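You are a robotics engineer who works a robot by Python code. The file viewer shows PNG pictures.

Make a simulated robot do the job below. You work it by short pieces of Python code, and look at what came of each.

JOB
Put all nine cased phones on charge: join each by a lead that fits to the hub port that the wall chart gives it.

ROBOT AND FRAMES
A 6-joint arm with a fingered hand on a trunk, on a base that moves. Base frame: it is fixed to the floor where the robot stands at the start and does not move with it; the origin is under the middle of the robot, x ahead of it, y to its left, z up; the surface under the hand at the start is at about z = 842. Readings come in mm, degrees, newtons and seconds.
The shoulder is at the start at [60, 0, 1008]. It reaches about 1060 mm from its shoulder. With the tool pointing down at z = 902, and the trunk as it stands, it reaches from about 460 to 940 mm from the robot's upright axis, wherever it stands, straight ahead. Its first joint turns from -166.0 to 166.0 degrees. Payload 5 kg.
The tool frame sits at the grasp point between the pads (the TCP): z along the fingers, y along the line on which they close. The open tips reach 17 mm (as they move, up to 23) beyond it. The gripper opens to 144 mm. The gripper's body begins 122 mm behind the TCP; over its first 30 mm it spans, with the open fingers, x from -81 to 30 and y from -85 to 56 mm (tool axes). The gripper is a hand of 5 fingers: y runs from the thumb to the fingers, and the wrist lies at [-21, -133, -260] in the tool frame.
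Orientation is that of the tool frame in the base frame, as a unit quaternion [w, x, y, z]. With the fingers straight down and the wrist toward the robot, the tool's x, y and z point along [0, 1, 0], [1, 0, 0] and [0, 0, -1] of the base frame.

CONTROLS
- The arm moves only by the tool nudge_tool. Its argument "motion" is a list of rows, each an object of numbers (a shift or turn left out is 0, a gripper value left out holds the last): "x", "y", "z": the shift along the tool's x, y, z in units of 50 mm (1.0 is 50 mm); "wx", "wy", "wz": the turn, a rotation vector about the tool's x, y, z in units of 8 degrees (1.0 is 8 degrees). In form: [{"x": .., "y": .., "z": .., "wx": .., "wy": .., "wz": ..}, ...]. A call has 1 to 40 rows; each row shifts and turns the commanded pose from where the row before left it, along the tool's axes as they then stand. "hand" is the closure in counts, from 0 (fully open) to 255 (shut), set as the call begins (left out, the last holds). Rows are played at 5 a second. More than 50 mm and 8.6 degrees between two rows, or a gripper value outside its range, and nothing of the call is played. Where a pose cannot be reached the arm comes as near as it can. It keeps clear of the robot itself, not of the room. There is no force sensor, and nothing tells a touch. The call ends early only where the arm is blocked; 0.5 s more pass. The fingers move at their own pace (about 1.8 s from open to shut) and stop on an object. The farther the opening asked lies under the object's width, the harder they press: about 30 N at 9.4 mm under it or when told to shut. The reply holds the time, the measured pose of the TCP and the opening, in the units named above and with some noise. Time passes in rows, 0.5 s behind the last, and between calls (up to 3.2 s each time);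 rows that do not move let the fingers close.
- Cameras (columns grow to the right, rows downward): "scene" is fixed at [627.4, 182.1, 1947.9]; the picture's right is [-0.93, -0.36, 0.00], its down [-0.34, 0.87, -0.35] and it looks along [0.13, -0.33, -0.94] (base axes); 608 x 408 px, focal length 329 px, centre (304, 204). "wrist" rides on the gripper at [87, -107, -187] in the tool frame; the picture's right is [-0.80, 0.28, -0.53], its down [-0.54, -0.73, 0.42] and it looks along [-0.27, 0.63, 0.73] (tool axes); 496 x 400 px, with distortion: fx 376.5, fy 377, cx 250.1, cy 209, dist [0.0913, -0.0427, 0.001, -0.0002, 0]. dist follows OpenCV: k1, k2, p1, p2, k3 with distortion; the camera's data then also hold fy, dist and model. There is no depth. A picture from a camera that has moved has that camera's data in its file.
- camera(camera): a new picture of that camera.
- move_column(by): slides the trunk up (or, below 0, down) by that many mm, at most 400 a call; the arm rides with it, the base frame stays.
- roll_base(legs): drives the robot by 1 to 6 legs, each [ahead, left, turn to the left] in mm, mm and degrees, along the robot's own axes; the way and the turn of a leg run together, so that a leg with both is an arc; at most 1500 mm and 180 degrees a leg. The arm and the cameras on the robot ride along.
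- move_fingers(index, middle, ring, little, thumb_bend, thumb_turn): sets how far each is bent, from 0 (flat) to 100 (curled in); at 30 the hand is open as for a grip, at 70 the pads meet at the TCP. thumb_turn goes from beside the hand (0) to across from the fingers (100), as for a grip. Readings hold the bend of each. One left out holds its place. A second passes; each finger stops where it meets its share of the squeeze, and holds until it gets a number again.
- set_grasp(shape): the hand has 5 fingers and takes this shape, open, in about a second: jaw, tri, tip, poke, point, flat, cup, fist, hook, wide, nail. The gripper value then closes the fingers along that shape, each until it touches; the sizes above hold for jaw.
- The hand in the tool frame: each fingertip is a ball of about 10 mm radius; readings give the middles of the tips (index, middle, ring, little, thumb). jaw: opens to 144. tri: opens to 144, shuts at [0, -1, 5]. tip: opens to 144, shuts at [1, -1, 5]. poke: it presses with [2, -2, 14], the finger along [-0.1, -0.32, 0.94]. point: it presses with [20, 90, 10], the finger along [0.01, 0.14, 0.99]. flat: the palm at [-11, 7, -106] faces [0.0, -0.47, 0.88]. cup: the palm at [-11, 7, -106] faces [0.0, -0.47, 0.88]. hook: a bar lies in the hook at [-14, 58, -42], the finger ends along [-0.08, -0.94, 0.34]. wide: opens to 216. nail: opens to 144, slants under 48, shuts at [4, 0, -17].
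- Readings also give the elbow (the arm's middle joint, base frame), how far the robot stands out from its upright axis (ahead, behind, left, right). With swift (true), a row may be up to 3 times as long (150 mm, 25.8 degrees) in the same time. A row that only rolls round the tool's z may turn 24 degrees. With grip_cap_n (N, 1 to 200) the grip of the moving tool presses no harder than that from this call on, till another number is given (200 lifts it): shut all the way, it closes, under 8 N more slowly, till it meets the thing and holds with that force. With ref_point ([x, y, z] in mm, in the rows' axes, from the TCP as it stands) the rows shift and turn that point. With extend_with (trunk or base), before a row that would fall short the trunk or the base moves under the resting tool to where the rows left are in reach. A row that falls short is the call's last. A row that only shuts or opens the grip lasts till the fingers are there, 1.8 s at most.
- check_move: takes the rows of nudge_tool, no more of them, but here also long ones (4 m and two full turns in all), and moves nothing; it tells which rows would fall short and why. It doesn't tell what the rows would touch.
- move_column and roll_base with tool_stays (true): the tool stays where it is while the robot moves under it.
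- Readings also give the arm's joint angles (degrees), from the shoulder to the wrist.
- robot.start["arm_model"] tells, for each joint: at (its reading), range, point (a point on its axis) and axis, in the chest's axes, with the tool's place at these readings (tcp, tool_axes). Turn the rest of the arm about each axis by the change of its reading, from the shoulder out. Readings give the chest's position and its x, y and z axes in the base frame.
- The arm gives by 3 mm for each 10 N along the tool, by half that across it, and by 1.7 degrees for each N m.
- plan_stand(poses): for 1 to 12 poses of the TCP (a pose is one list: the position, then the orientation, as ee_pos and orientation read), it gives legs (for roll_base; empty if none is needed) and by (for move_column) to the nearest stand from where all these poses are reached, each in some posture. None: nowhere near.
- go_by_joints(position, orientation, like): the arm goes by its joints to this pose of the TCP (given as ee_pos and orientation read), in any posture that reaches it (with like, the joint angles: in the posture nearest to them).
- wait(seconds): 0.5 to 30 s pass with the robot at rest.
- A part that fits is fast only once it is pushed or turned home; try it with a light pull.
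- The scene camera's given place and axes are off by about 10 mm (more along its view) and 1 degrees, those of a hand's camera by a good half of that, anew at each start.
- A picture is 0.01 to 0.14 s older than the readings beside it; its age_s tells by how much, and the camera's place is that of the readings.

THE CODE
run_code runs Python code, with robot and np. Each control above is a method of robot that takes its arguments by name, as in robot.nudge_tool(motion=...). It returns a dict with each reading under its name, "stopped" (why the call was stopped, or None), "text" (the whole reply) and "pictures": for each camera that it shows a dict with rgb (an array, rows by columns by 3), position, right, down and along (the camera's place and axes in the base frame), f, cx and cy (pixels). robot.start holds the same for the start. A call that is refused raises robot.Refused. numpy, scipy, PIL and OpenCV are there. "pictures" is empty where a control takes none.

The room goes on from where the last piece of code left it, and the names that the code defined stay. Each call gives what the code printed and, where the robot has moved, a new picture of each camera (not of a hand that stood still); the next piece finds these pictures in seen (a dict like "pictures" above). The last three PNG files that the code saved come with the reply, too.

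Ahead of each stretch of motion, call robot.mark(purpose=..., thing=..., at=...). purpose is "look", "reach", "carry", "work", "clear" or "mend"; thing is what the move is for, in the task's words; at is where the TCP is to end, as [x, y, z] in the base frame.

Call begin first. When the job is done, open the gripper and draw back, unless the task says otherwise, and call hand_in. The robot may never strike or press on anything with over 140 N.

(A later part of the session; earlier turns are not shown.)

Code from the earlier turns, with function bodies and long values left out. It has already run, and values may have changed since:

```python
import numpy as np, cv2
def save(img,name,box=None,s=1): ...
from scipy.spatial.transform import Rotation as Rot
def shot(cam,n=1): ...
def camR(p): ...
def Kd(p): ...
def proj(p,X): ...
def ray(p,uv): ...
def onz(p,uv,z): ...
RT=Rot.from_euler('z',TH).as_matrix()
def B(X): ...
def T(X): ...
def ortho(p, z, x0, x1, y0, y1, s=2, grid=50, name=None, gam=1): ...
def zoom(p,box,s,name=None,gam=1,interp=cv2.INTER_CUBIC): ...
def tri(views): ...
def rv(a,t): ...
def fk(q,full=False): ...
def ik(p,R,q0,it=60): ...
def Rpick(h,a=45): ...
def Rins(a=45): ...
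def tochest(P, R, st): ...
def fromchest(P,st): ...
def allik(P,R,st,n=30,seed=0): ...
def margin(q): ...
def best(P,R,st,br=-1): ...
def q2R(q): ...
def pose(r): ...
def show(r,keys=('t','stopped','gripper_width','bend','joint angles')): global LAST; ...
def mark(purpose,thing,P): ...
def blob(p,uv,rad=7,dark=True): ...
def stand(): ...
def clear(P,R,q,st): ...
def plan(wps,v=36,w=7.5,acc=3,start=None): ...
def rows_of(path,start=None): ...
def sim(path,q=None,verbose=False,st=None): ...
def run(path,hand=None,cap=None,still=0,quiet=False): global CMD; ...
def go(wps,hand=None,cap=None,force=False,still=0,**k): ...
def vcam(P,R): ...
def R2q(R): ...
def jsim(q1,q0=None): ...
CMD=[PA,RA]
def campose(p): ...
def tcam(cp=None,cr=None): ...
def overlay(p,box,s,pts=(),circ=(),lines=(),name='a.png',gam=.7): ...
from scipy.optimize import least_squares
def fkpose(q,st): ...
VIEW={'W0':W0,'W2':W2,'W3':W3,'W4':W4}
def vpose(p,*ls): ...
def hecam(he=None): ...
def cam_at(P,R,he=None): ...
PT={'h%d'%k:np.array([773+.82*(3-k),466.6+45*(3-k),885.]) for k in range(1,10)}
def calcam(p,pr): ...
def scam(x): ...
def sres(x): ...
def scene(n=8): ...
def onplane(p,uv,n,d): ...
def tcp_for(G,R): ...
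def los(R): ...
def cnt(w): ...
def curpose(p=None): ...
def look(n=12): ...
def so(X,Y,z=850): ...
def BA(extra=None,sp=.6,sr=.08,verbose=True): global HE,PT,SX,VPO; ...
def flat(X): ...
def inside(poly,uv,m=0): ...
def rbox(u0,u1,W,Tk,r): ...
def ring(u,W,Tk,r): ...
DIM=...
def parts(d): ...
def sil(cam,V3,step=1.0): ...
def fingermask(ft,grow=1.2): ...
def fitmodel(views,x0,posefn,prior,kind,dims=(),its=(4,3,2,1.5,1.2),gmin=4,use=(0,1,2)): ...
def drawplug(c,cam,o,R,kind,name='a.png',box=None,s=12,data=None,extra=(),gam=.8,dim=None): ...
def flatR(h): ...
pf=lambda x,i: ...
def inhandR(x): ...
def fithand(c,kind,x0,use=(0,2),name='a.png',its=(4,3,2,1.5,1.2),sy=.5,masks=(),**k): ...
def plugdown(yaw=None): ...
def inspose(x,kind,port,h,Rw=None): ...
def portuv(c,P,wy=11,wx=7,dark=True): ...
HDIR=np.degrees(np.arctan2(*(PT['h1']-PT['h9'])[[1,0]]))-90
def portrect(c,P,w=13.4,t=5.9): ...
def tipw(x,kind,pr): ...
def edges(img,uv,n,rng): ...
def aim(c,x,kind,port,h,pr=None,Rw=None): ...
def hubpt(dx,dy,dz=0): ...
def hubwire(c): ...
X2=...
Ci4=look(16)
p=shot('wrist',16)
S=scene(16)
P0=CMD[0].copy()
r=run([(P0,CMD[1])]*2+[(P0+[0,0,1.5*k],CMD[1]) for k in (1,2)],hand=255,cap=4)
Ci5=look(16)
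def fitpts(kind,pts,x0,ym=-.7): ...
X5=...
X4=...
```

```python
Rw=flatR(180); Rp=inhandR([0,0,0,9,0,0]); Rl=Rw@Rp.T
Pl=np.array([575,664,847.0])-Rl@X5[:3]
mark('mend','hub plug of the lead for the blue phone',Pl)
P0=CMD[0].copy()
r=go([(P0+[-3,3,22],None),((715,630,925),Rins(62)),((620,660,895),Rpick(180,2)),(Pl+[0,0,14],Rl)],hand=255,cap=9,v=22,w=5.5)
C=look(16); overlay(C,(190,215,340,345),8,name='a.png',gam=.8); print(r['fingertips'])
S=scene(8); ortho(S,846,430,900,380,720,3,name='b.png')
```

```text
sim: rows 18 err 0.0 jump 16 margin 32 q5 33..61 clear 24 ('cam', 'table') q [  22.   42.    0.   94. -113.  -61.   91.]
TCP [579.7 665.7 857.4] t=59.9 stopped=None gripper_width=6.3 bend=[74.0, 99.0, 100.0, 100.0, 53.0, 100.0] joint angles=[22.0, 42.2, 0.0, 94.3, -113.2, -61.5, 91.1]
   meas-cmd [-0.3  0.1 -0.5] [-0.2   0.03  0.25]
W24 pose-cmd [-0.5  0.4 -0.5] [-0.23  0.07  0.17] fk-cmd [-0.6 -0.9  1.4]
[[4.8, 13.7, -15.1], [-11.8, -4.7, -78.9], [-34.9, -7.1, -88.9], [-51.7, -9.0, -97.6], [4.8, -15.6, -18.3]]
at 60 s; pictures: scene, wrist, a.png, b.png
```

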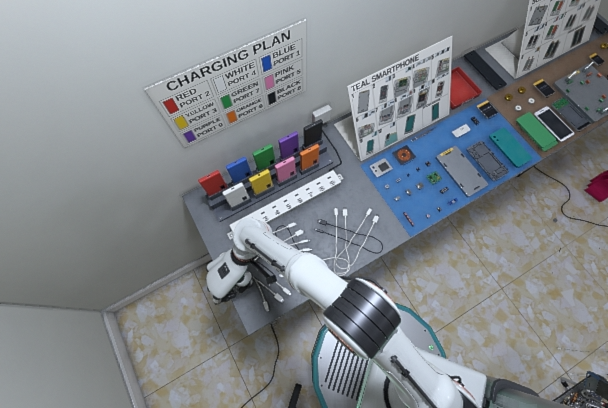

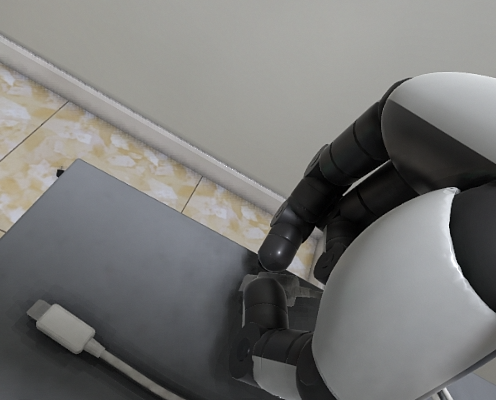

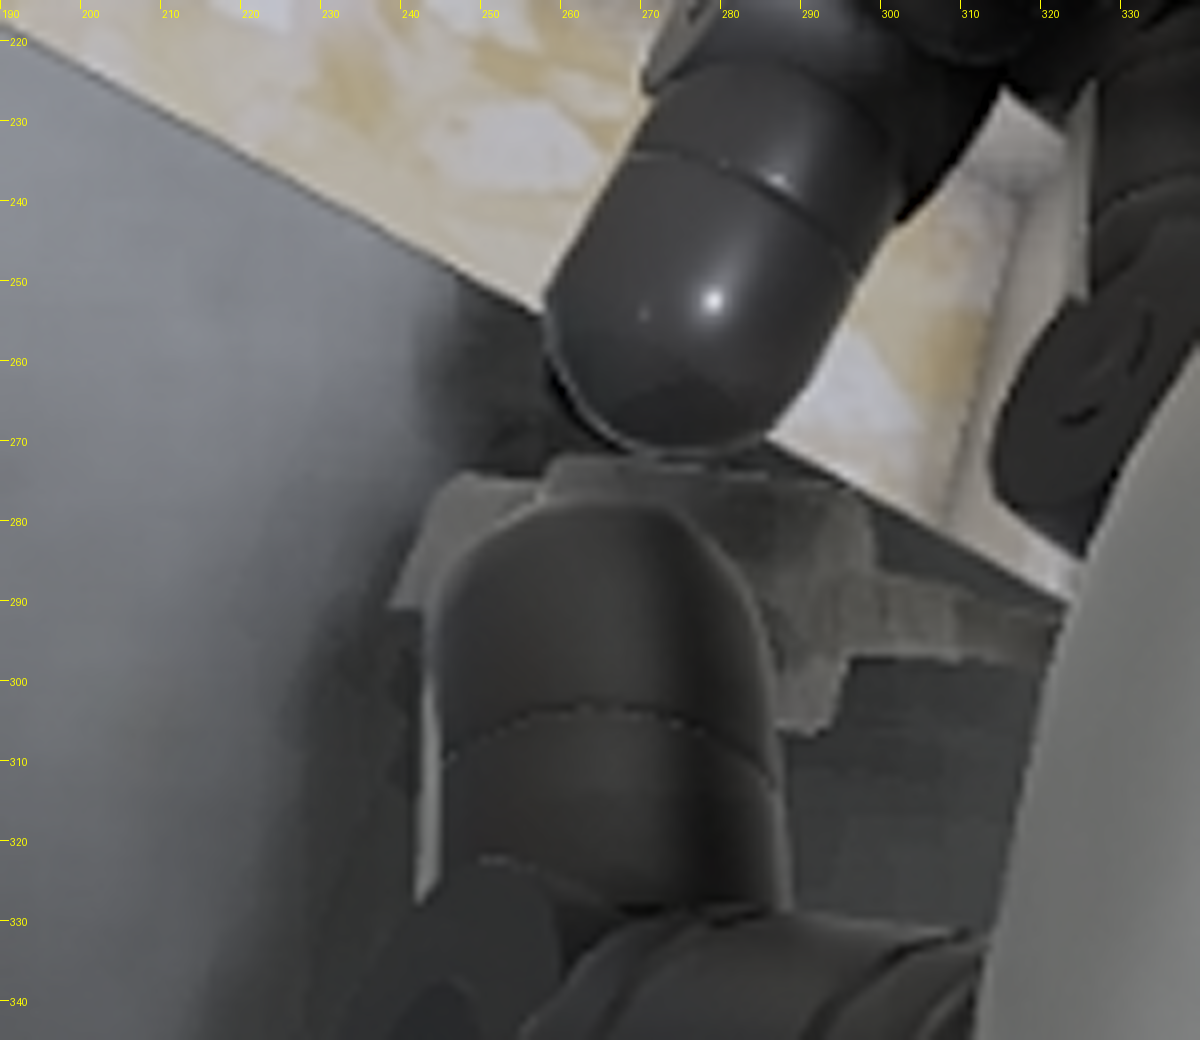

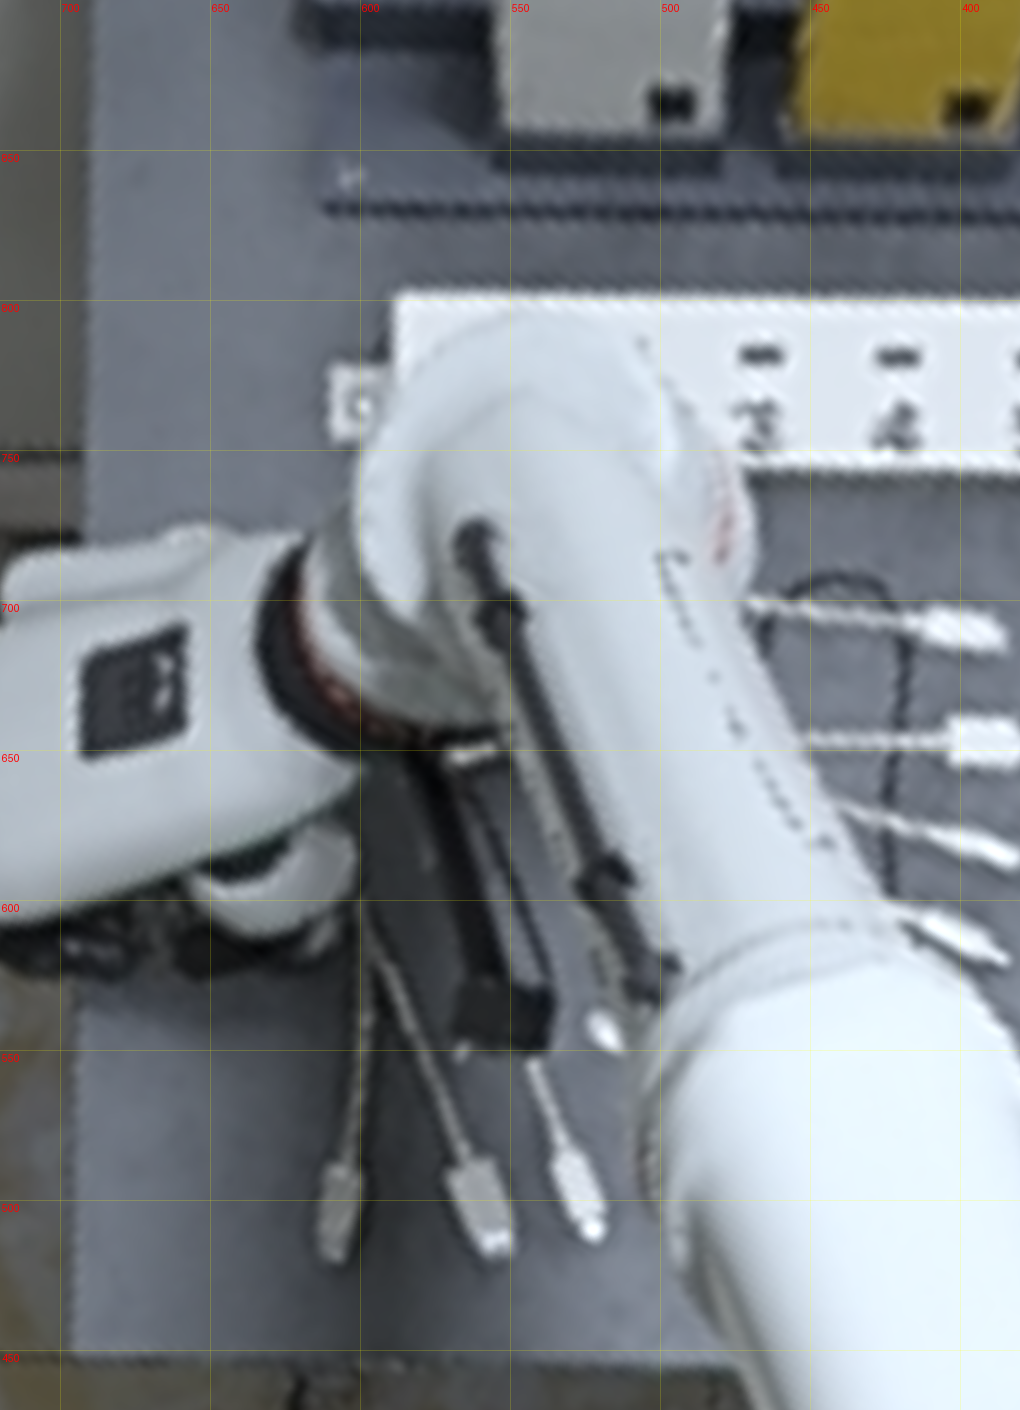

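```python
r=go([(Pl+[0,0,-1],Rl)],v=6,acc=2,force=True)
r=run([],hand=cnt(24),still=2)
R1=Rpick(180,30); G=np.array([602,664,851.0])
r=go([(CMD[0]+[3,0,8],None),(tcp_for(G,R1)+los(R1)*18,R1)],v=9,w=5,acc=2)
C=look(16); overlay(C,(170,215,340,345),8,name='a.png',gam=.7); print(r['fingertips'])
ortho(C,849,550,640,625,705,11,grid=10,name='b.png',gam=.7)
```

```text
sim: rows 4 err 0.0 jump 1 margin 51 q5 60..61 clear 34 ('curl2', 'table') q [  22.   44.    0.   94. -112.  -60.   89.]
TCP [578.9 665.8 842.9] t=61.1 stopped=None gripper_width=6.4 bend=[74.0, 99.0, 100.0, 100.0, 53.0, 100.0] joint angles=[22.0, 43.8, 0.0, 94.1, -112.6, -60.4, 89.4]
   meas-cmd [-1.1  0.2  0. ] [-0.21  0.03  0.14]
TCP [578.8 665.6 842.6] t=63.2 stopped=None gripper_width=25.0 bend=[72.0, 93.0, 95.0, 97.0, 48.0, 100.0] joint angles=[22.0, 43.8, 0.0, 94.1, -112.6, -60.4, 89.4]
   meas-cmd [-1.1  0.  -0.3] [-0.21  0.03  0.14]
  sim: rows 7 err 0.0 jump 7 margin 51 q5 61..92 clear 22 ('curl2', 'table') q [  26.   61.    0.   68. -109.  -92.  120.]
TCP [597.1 653.9 851.1] t=65.1 stopped=None gripper_width=25.0 bend=[72.0, 93.0, 95.0, 96.0, 49.0, 100.0] joint angles=[25.5, 60.3, 0.0, 67.8, -108.8, -91.4, 120.2]
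   meas-cmd [ 0.5 -0.9  0.5] [ 0.03  0.08 -0.27]
W25 pose-cmd [ 1.1 -1.2  0.3] [-0.04  0.02 -0.24] fk-cmd [-0.1 -1.3  1.3]
[[4.1, 23.1, -15.6], [-12.2, -6.3, -67.1], [-34.8, -9.8, -79.1], [-52.1, -12.2, -87.4], [2.9, -22.8, -17.6]]
at 65 s; pictures: scene, wrist, a.png, b.png
```

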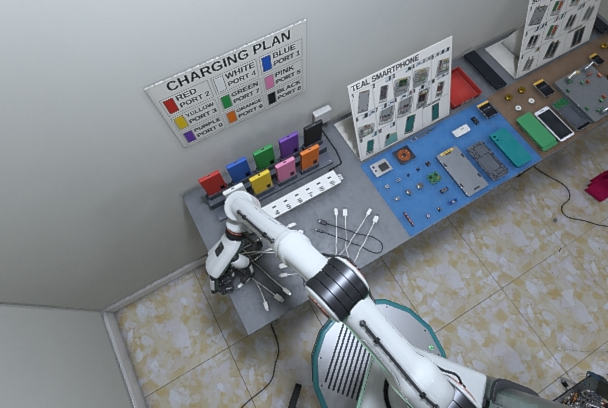

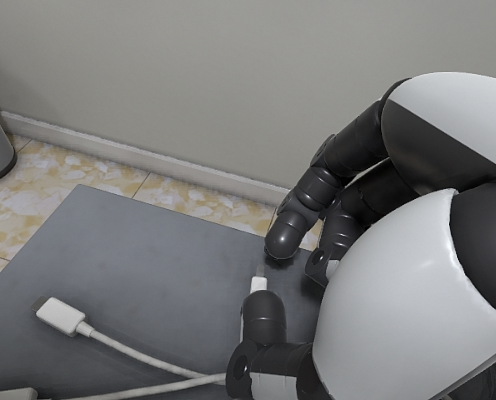

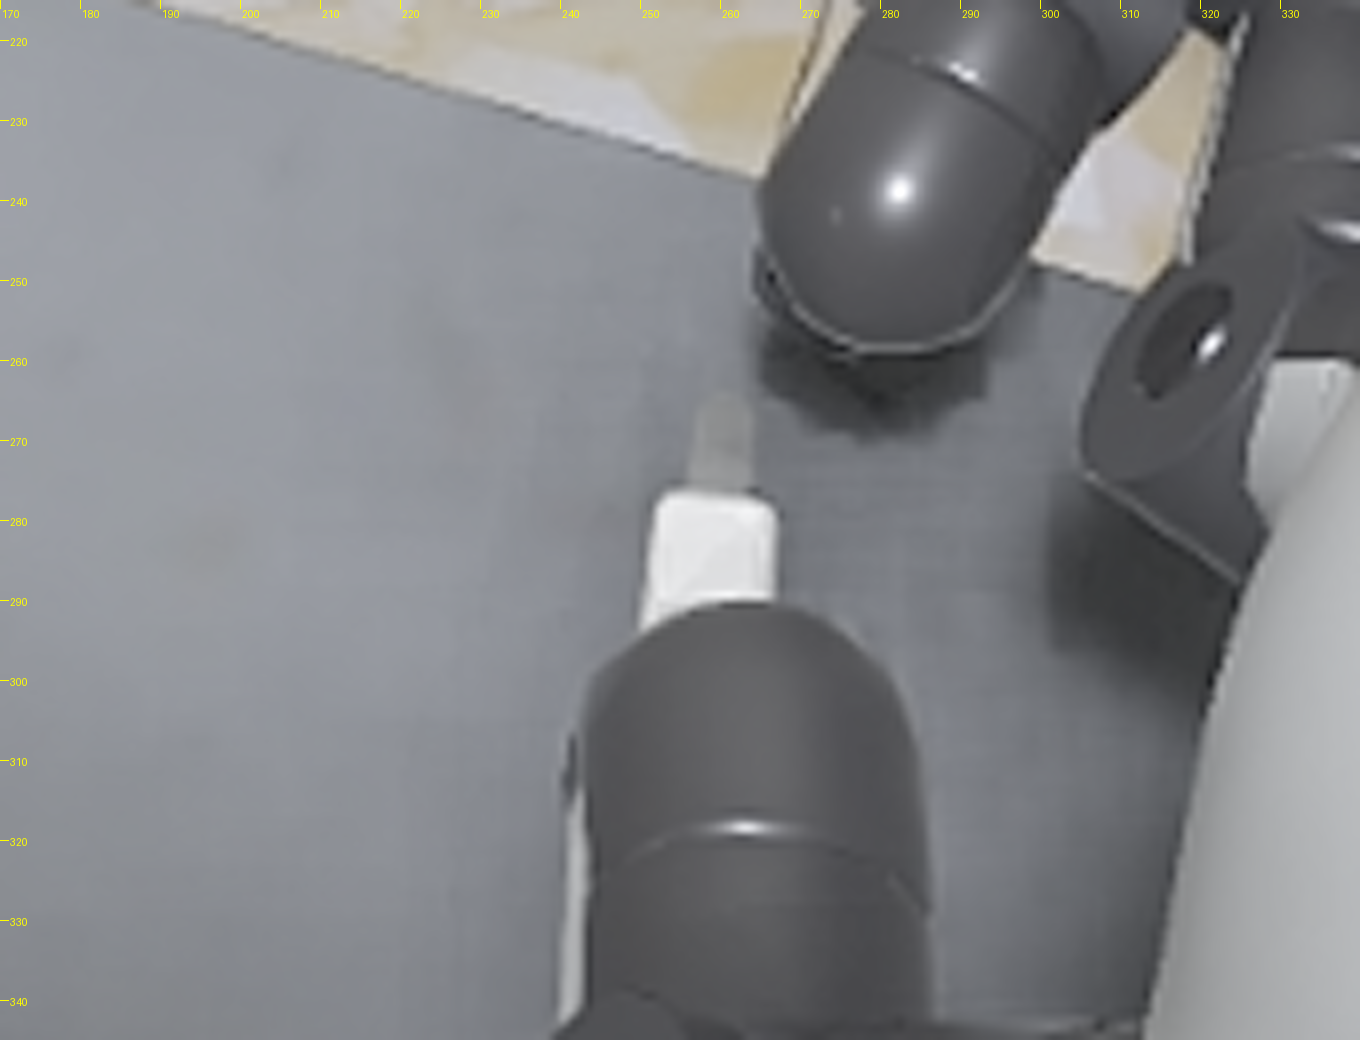

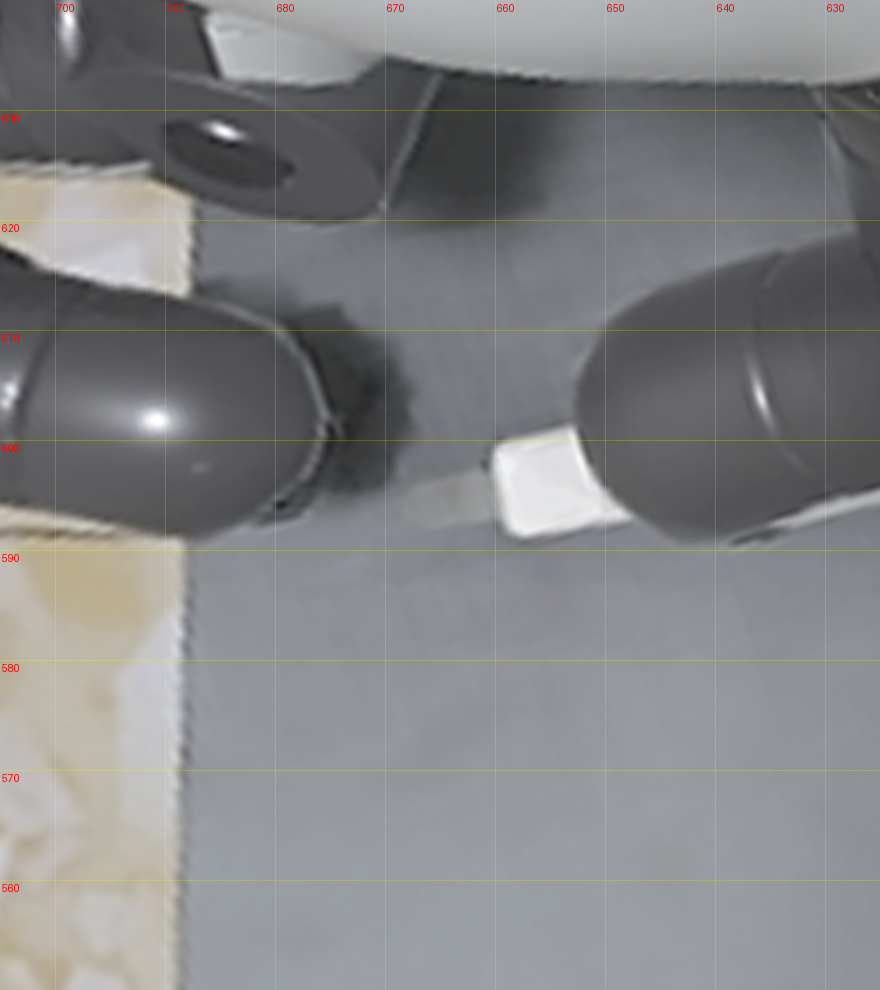

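```python
R1=Rpick(102,30); G=np.array([601,640,853.0])
r=go([(CMD[0]+[0,0,22],None),(tcp_for(G,R1)+los(R1)*55,R1)],v=14,w=7,acc=2)
C=look(16); overlay(C,(150,195,340,345),7,name='a.png',gam=.7); print(r['fingertips'])
S=scene(12); ortho(S,848,440,800,480,720,4,name='b.png')
t=hecam()
overlay(VIEW['W9'],(230,60,420,300),5,name='c.png',gam=.6)
```

```text
sim: rows 14 err 0.0 jump 12 margin 17 q5 31..93 clear 28 ('curl2', 'table') q [ 24.  25.   0. 130. -47. -31.  81.]
TCP [572.6 640.1 884.2] t=68.5 stopped=None gripper_width=24.6 bend=[72.0, 93.0, 95.0, 96.0, 48.0, 100.0] joint angles=[24.2, 24.8, 0.0, 129.6, -46.9, -31.3, 80.8]
   meas-cmd [-0.2  1.9 -0.3] [-0.1  -0.28 -0.07]
W26 pose-cmd [0.3 1.7 0.2] [-0.06 -0.24 -0.06] fk-cmd [-0.5  0.3  0.8]
[[4.1, 23.1, -15.6], [-12.2, -6.3, -67.1], [-34.8, -9.8, -79.1], [-52.1, -12.2, -87.4], [2.7, -23.7, -17.0]]
at 69 s; pictures: scene, wrist, a.png, b.png, c.png
```

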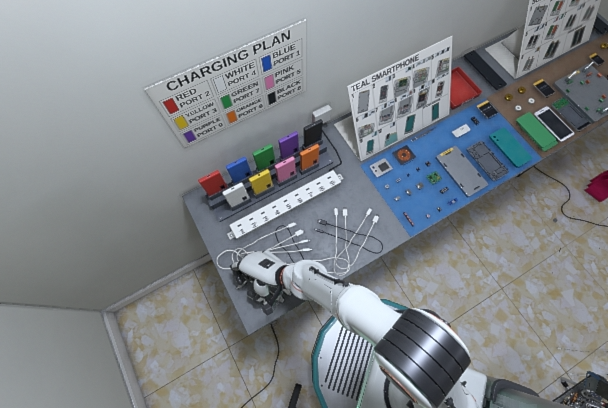

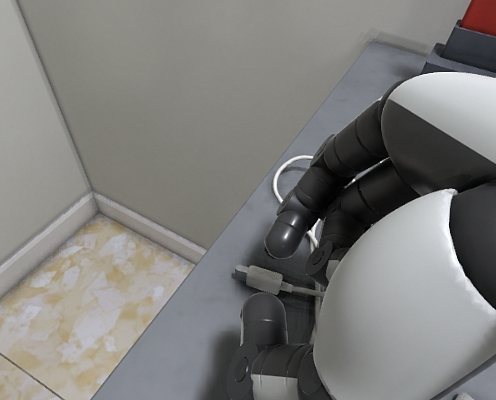

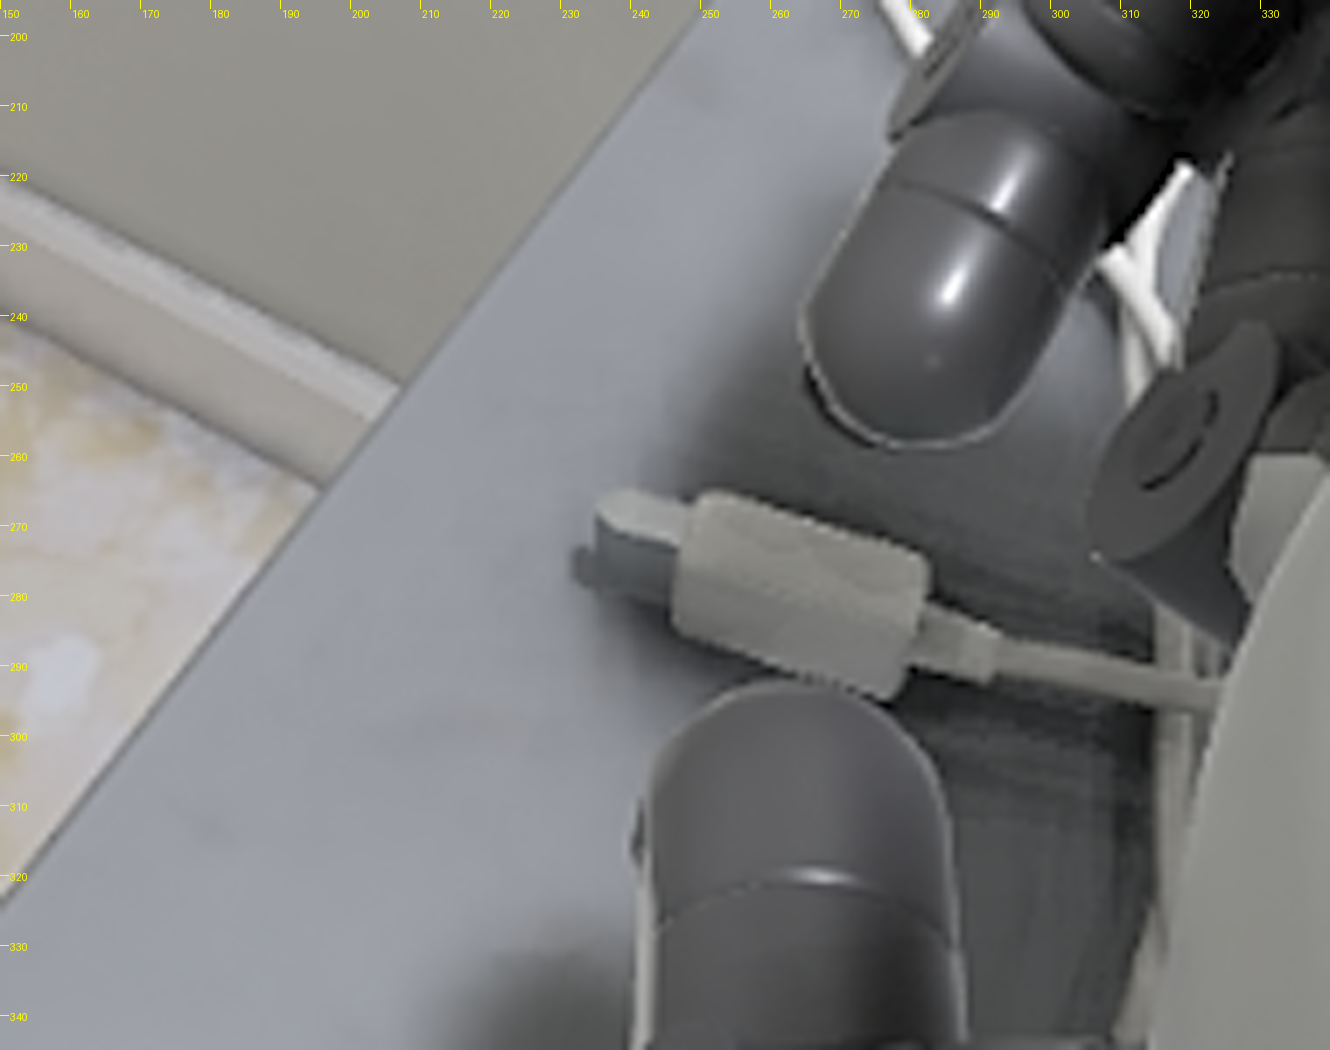

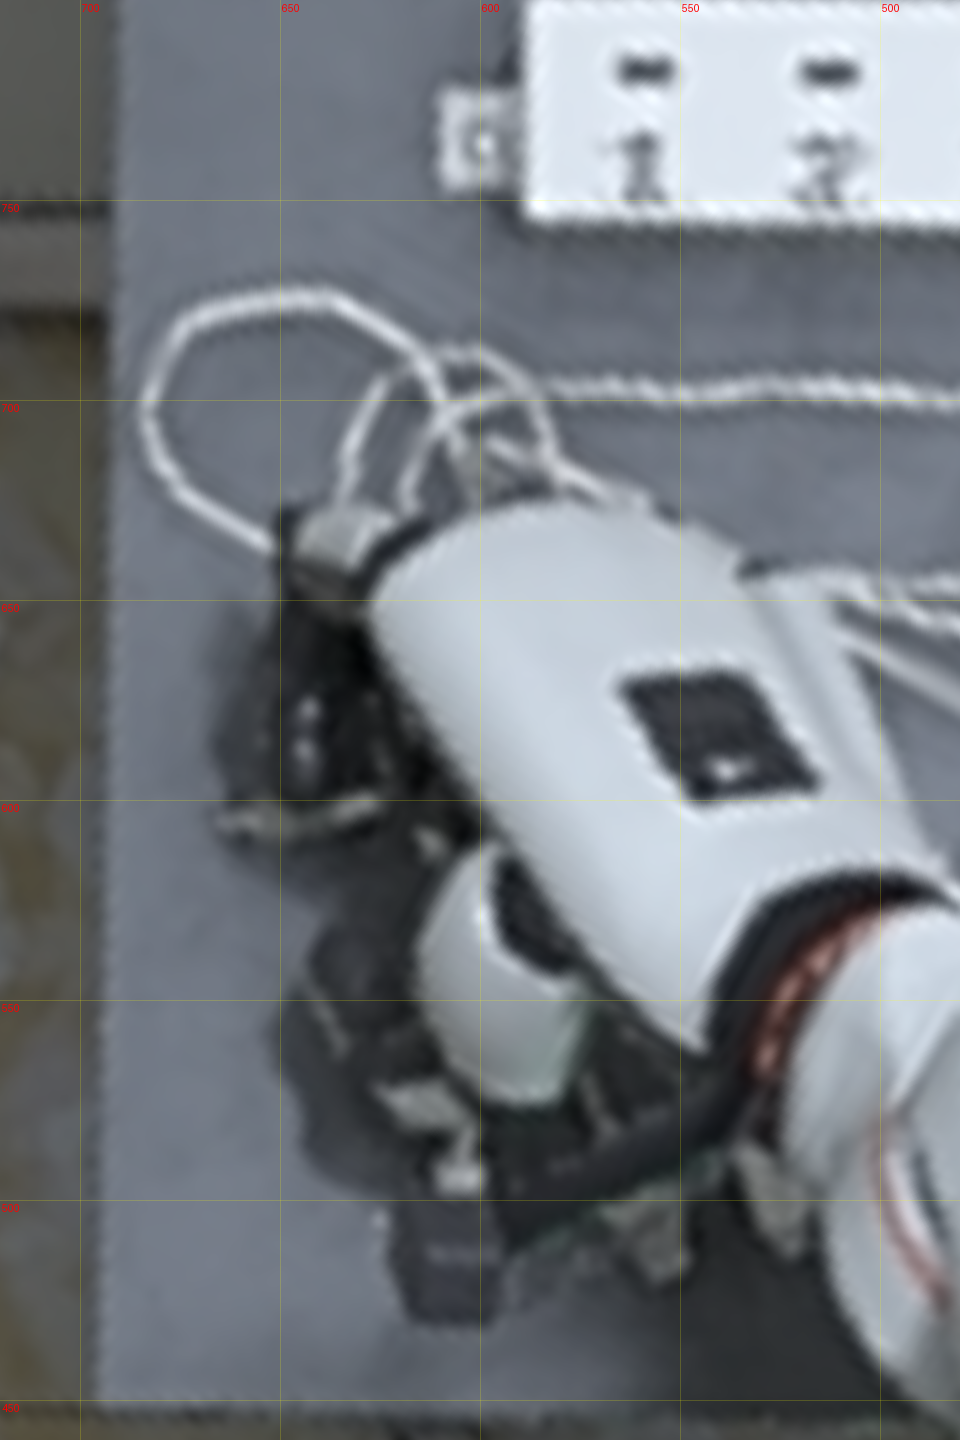

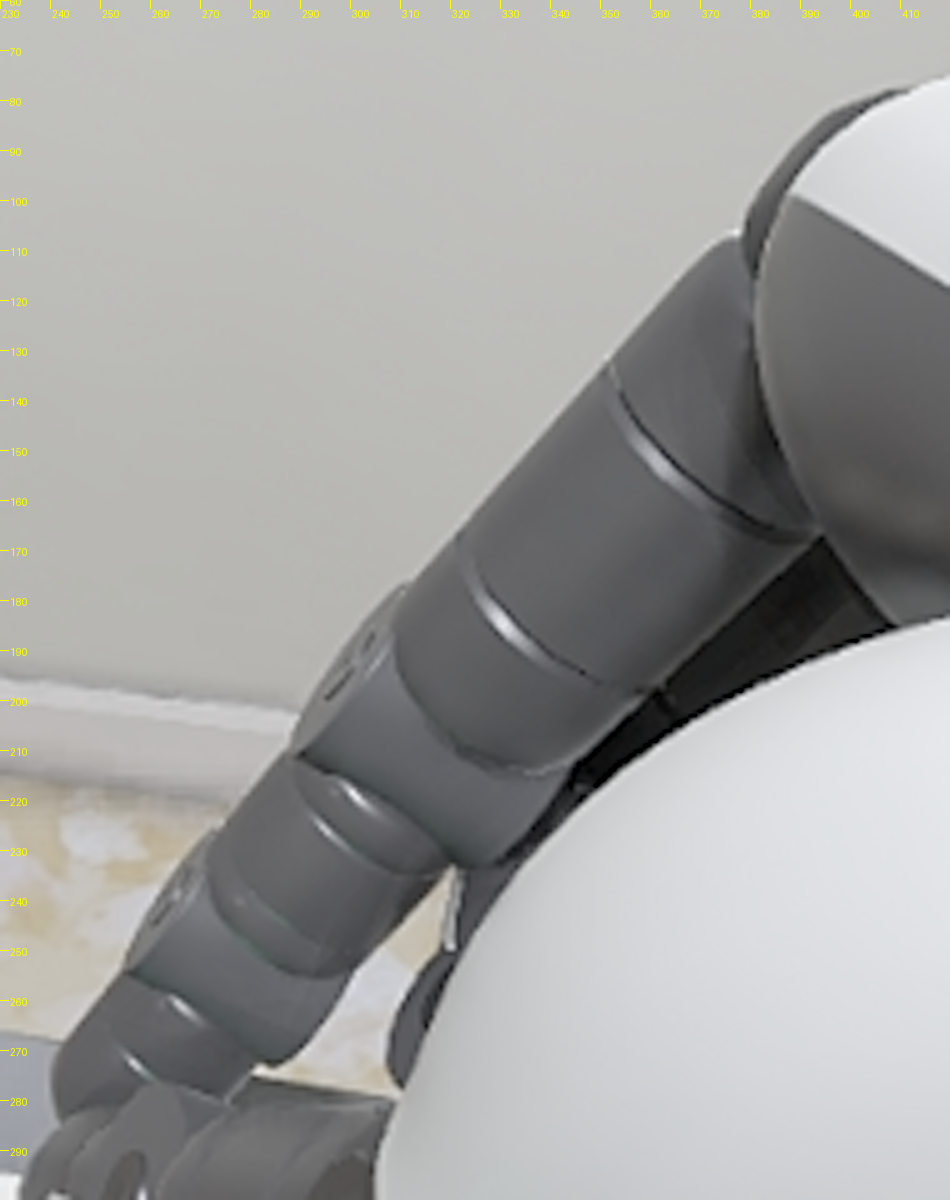

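```python
ZT=841.2
def lieR(h,roll=0,pitch=0): return flatR(h)@Rot.from_euler('yx',[-pitch,roll],degrees=True).as_matrix()
def fittable(c,kind,x0,roll=0,name='a.png',its=(5,3,2,1.5),use=(0,2),ft=True,free=False,masks=()):
    d=DIM[kind]; z=ZT+(d['Wb'] if roll else d['Tb'])/2; x0=np.r_[x0,0,0,0].astype(float)
    pf=lambda x,i:(B([x[0],x[1],z+x[3]]),RT@lieR(x[2],roll+x[4],x[5]))
    sg=np.array([6,6,15,2,15,6]) if free else np.array([6,6,15,.01,.05,.05])
    x,sd,e,data=fitmodel([(c,c['f32'],(fingermask(c['ft'],2) if ft else [])+list(masks))],x0,pf,lambda x:(x-x0)/sg,kind,use=use,its=its)
    print('on bench',x.round(2),'+-',sd.round(1),'res',e); drawplug(c,c,*pf(x,0),kind,name,data=data); return x
o=T(onz(c:=C,np.array([248.,275.]),ZT+7.8)); print(o)
xe=fittable(C,'A',[o[0],o[1],103],roll=90)
xe2=fittable(C,'A',xe[:3],roll=90,free=True,name='b.png',its=(2,1.5,1.2))
t=hecam()
for n,uv,x in [('idx DIP',(265,239),12),('idx PIP',(299,193),14),('MCP',(383,98),22)]: print(n,onplane(t,uv,(1,0,0),x))
```

```text
[594.2  657.88 849.  ]
on bench [594.5  658.15 101.16   0.     0.    -0.  ] +- [0.1 0.1 0.5 0.  0.  0. ] res 0.16
on bench [593.18 657.54 101.65   2.25   3.04  -1.11] +- [0.8 0.3 5.3 1.5 1.3 5.5] res 0.16
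idx DIP [ 12.    21.25 -10.78]
idx PIP [ 14.    39.78 -38.81]
MCP [  22.     50.97 -103.29]
at 69 s; pictures: a.png, b.png
```

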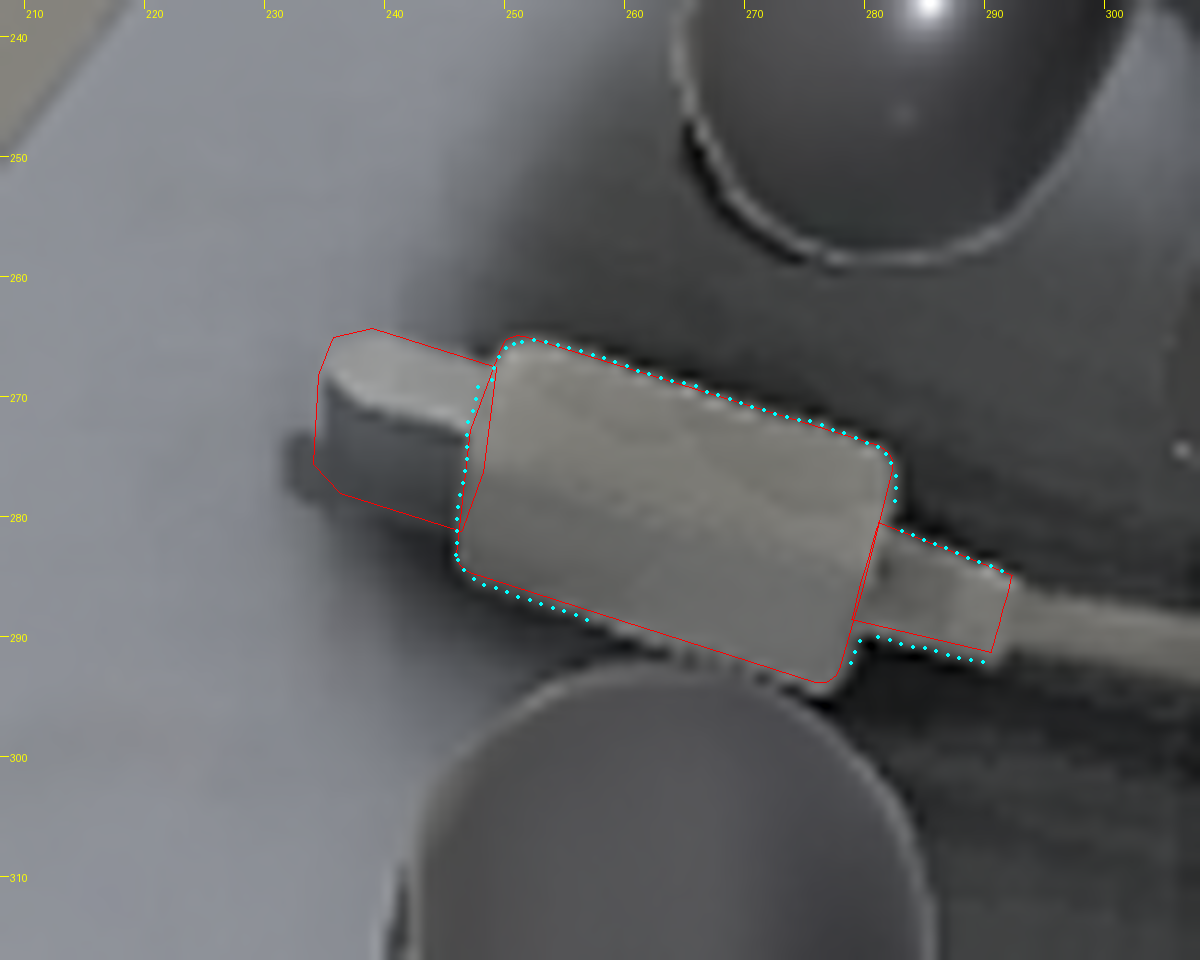

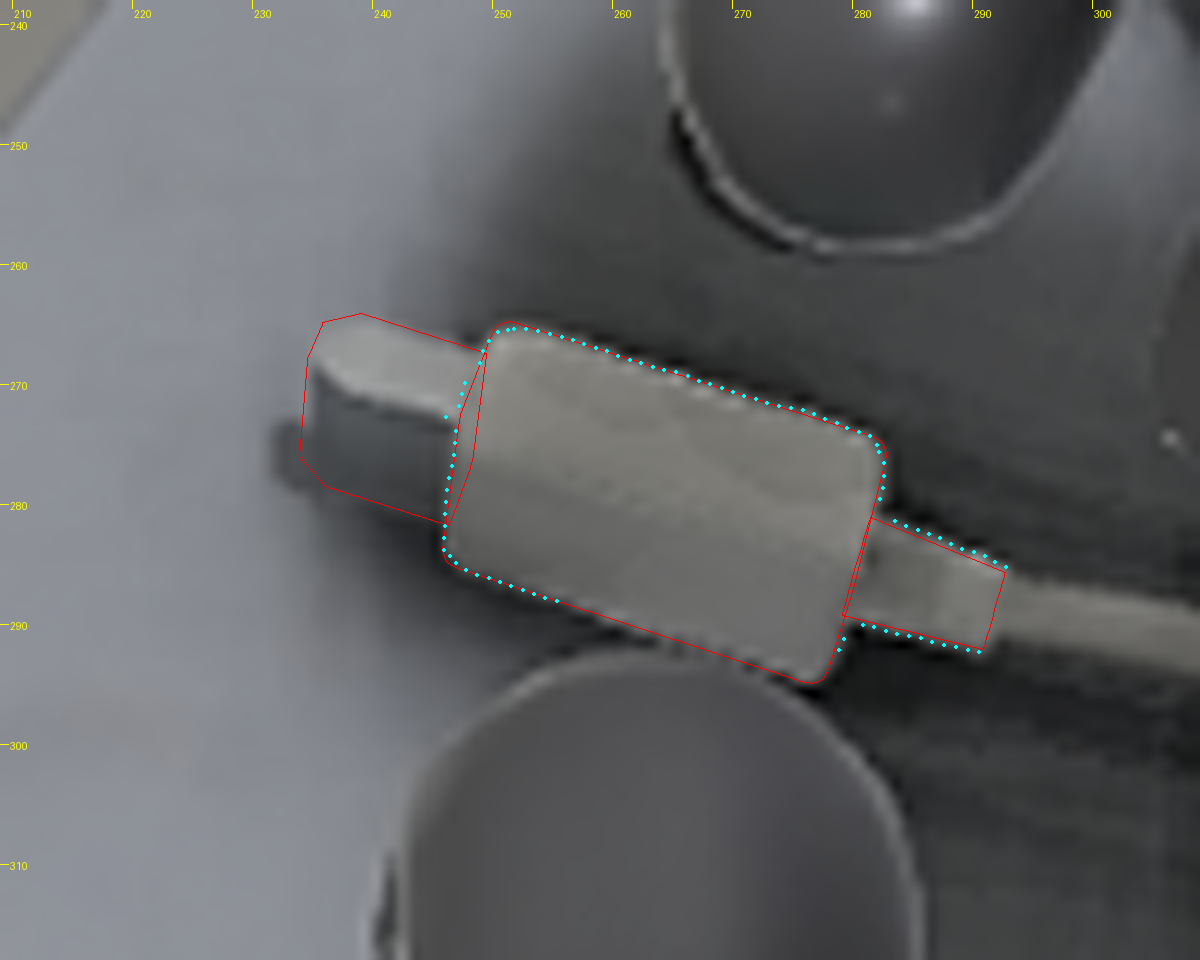

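```python
GTT=np.array([1.,0,4.5]); GTN=np.array([2.8,0,-16.7]); GT=GTT
def hv(h): h=np.radians(h); return np.array([np.cos(h),np.sin(h),0])
R1=Rpick(101.3,40); G=np.array([594.3,658.1,851.5])-hv(101.3)*16-[.3,1.2,0]
Ri=Rot.from_euler('z',-90+HDIR,degrees=True).as_matrix()@Rins(40); Pi=tcp_for(PT['h1']+[0,0,17],Ri)
pp=plan([(tcp_for(G+[0,0,30],R1),R1),(tcp_for(G,R1),R1),(tcp_for(G+[0,0,30],R1),R1),((690,610,950),Rot.from_euler('z',-90,degrees=True).as_matrix()@Rins(85)),(Pi+[0,0,30],Ri),(Pi,Ri)],w=5.5,v=26); sim(pp,verbose=True)
```

```text
[580. 638. 884.] [ 26.  26.   0. 128. -49. -34.  84.] 0.0 (53.48776315083205, 'curl2', 'table')
[592. 638. 884.] [ 28.  29.   0. 126. -51. -38.  89.] 0.0 (49.57401030594349, 'curl2', 'table')
[598. 638. 880.] [ 30.  32.   0. 124. -51. -44.  92.] 0.0 (38.78953708703796, 'curl', 'table')
[598. 638. 855.] [ 30.  36.   0. 123. -47. -46.  89.] 0.0 (13.334418203254131, 'curl', 'table')
[598. 638. 880.] [ 30.  32.   0. 124. -51. -44.  92.] 0.0 (39.20778375639554, 'curl', 'table')
[600. 637. 896.] [ 28.  28.   0. 125. -53. -36.  92.] 0.0 (60.469128715687134, 'curl2', 'table')
[606. 636. 908.] [ 25.  24.   0. 125. -57. -27.  92.] 0.0 (78.14040547332877, 'curl2', 'table')
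[615. 633. 919.] [ 23.  22.   0. 123. -64. -18.  94.] 0.0 (94.37828193187579, 'curl2', 'table')
[628. 630. 929.] [ 20.  20.   0. 121. -81.  -9. 107.] 0.0 (98.96507379769291, 'curl2', 'hub')
[641. 626. 936.] [  18.   20.    0.  118. -152.   -5.  172.] 19.1 (103.77922464224423, 'curl2', 'hub')
[656. 622. 943.] [  17.   21.    0.  115. -164.   -6.  172.] 87.1 (108.85628834247832, 'curl2', 'hub')
[670. 617. 947.] [  15.   22.    0.  112. -164.   -7.  172.] 111.9 (110.67832599450027, 'knuckle', 'front')
[683. 613. 950.] [  13.   22.    0.  110. -164.   -8.  172.] 147.8 (98.97780847333435, 'knuckle', 'front')
[694. 608. 950.] [  11.   23.    0.  108. -164.  -10.  172.] 186.8 (89.1337321178418, 'knuckle', 'front')
[706. 602. 949.] [   9.   24.    0.  106. -164.  -12.  172.] 223.8 (77.84879710790045, 'curl2', 'front')
[720. 595. 948.] [   8.   25.    0.  104. -164.  -14.  172.] 260.2 (64.69371440751398, 'curl2', 'front')
[733. 587. 946.] [   7.   26.    0.  101. -164.  -17.  172.] 295.9 (51.055895238321256, 'curl2', 'front')
[746. 579. 943.] [   6.   27.    0.   99. -164.  -19.  172.] 331.4 (37.82153982867968, 'curl2', 'front')
[758. 571. 939.] [   5.   28.    0.   97. -164.  -21.  172.] 367.0 (25.973297006133755, 'curl2', 'front')
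[767. 566. 934.] [   3.   28.    0.   96. -164.  -23.  172.] 402.8 (16.922174856416238, 'curl2', 'front')
[772. 562. 927.] [   2.   29.    0.   95. -164.  -25.  172.] 439.0 (12.428909353808727, 'curl2', 'front')
[774. 561. 917.] [  -0.   30.    0.   95. -164.  -27.  172.] 469.9 (13.056106314073372, 'curl2', 'front')
[774. 561. 900.] [  -0.   31.    0.   95. -164.  -25.  172.] 469.1 (13.056106314073372, 'curl2', 'front')
[774. 561. 891.] [   0.   32.    0.   95. -164.  -24.  172.] 468.6 (13.056106314073372, 'curl2', 'front')
  sim: rows 24 err 469.9 jump 71 margin 0 q5 5..46 clear 12 ('curl2', 'front') q [   0.   32.    0.   95. -164.  -24.  172.]
at 69 s; pictures: none, as the robot has not moved
```

```python
print([q.round(0) for q in allik(Pi,Ri,stand(),30)])
Rz=lambda d:Rot.from_euler('z',d,degrees=True).as_matrix()
q_pick=sim(plan([(tcp_for(G+[0,0,30],R1),R1)]))[1]
s0=(tcp_for(G+[0,0,30],R1),R1)
for yaw,a in ((-50,90),(-40,85),(-60,100),(-120,90),(-135,90),(-90,110),(-90,70)):
    print(yaw,a); sim(plan([((690,610,950),Rz(yaw)@Rins(a)),(Pi+[0,0,40],Ri),(Pi,Ri)],w=5.5,v=26,start=s0),q=q_pick)
```

```text
[array([   4.,   59.,    0.,   68.,  132.,  -77., -101.]), array([  4.,  59.,   0.,  68., -91.,  77.,  36.])]
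  sim: rows 4 err 0.0 jump 4 margin 18 q5 34..44 clear 43 ('curl', 'table') q [ 30.  32.   0. 125. -51. -44.  93.]
-50 90
  sim: rows 25 err 469.8 jump 21 margin 0 q5 18..42 clear 12 ('curl2', 'front') q [   0.   32.    0.   95. -164.  -24.  172.]
-40 85
  sim: rows 27 err 469.8 jump 25 margin 0 q5 17..42 clear 13 ('curl2', 'front') q [   0.   32.    0.   95. -164.  -24.  172.]
-60 100
  sim: rows 23 err 469.8 jump 21 margin 0 q5 20..42 clear 11 ('curl2', 'front') q [   0.   32.    0.   95. -164.  -24.  172.]
-120 90
  sim: rows 25 err 0.0 jump 9 margin 22 q5 1..78 clear 12 ('curl2', 'front') q [  4.  59.   0.  68. -91.  77.  36.]
-135 90
  sim: rows 28 err 0.0 jump 98 margin 12 q5 2..78 clear 12 ('curl2', 'front') q [   4.   59.    0.   68.  132.  -77. -101.]
-90 110
  sim: rows 22 err 469.8 jump 56 margin 0 q5 7..41 clear 11 ('curl2', 'front') q [   0.   32.    0.   95. -164.  -24.  172.]
-90 70
  sim: rows 21 err 469.8 jump 58 margin 0 q5 4..41 clear 13 ('curl2', 'front') q [   0.   32.    0.   95. -164.  -24.  172.]
at 69 s; pictures: none, as the robot has not moved
```

```python
for yaw,a,P_ in ((-150,90,(690,610,950)),(-140,110,(660,640,940)),(-130,115,(640,660,930)),(-150,110,(660,640,940)),(-135,100,(640,670,960)),(-130,100,(700,660,1000)),(-120,120,(720,640,960))):
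    print(yaw,a,P_); sim(plan([(P_,Rz(yaw)@Rins(a)),(Pi+[0,0,40],Ri),(Pi,Ri)],w=5.5,v=26,start=s0),q=q_pick)
```

```text
-150 90 (690, 610, 950)
  sim: rows 32 err 0.0 jump 105 margin 3 q5 5..85 clear 12 ('knuckle', 'front') q [   4.   59.    0.   68.  132.  -77. -101.]
-140 110 (660, 640, 940)
  sim: rows 31 err 0.0 jump 32 margin 18 q5 14..78 clear 12 ('curl2', 'front') q [   4.   59.    0.   68.  132.  -77. -101.]
-130 115 (640, 660, 930)
  sim: rows 29 err 0.0 jump 26 margin 17 q5 18..78 clear 12 ('curl2', 'front') q [   4.   59.    0.   68.  132.  -77. -101.]
-150 110 (660, 640, 940)
  sim: rows 34 err 0.0 jump 29 margin 17 q5 16..78 clear 12 ('curl2', 'front') q [   4.   59.    0.   68.  132.  -77. -101.]
-135 100 (640, 670, 960)
  sim: rows 29 err 0.0 jump 55 margin 16 q5 8..78 clear 12 ('curl2', 'front') q [   4.   59.    0.   68.  132.  -77. -101.]
-130 100 (700, 660, 1000)
  sim: rows 28 err 0.0 jump 32 margin 22 q5 2..78 clear 12 ('curl2', 'front') q [  4.  59.   0.  68. -91.  77.  36.]
-120 120 (720, 640, 960)
  sim: rows 27 err 0.0 jump 40 margin 22 q5 10..78 clear 12 ('curl2', 'front') q [   4.   59.    0.   68.  132.  -77. -101.]
at 69 s; pictures: none, as the robot has not moved
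```

```python
mark('mend','hub plug of the lead for the blue phone',tcp_for(G,R1))
r=robot.set_grasp(shape='tip'); show(r)
p1=plan([(tcp_for(G,R1)+los(R1)*24,R1)],v=5,w=2,acc=2)
p2=plan([(tcp_for(G+[0,0,9],R1),R1),(tcp_for(G,R1),R1)],v=6,acc=2,start=p1[-1]); print(len(p1),len(p2)); sim(p1+p2)
r=run(p1+p2,hand=cnt(22))
C=look(8); overlay(C,(190,215,340,345),7,name='a.png',gam=.7); print(r['fingertips'])
```

```text
TCP [572.7 640.1 884. ] t=69.4 stopped=None gripper_width=131.0 bend=[32.0, 93.0, 95.0, 96.0, 31.0, 99.0] joint angles=[24.2, 24.8, 0.0, 129.5, -47.3, -31.3, 81.0]
7 6
  sim: rows 13 err 0.0 jump 2 margin 18 q5 33..46 clear 13 ('curl', 'table') q [ 30.  36.   0. 123. -47. -46.  89.]
TCP [596.8 637.7 856.3] t=72.8 stopped=None gripper_width=20.5 bend=[64.0, 93.0, 95.0, 96.0, 64.0, 100.0] joint angles=[30.0, 35.6, 0.0, 123.6, -47.6, -45.3, 89.0]
   meas-cmd [-1.1  0.1  2. ] [-0.02  0.11  0.16]
W27 pose-cmd [-1.  -0.4  2.6] [-0.07  0.17  0.09] fk-cmd [-0.4 -1.5  3.1]
[[0.4, 20.6, 6.2], [-11.6, -6.5, -67.0], [-34.8, -9.8, -79.1], [-51.3, -10.8, -88.1], [0.7, -22.3, 4.4]]
at 73 s; pictures: scene, wrist, a.png
```

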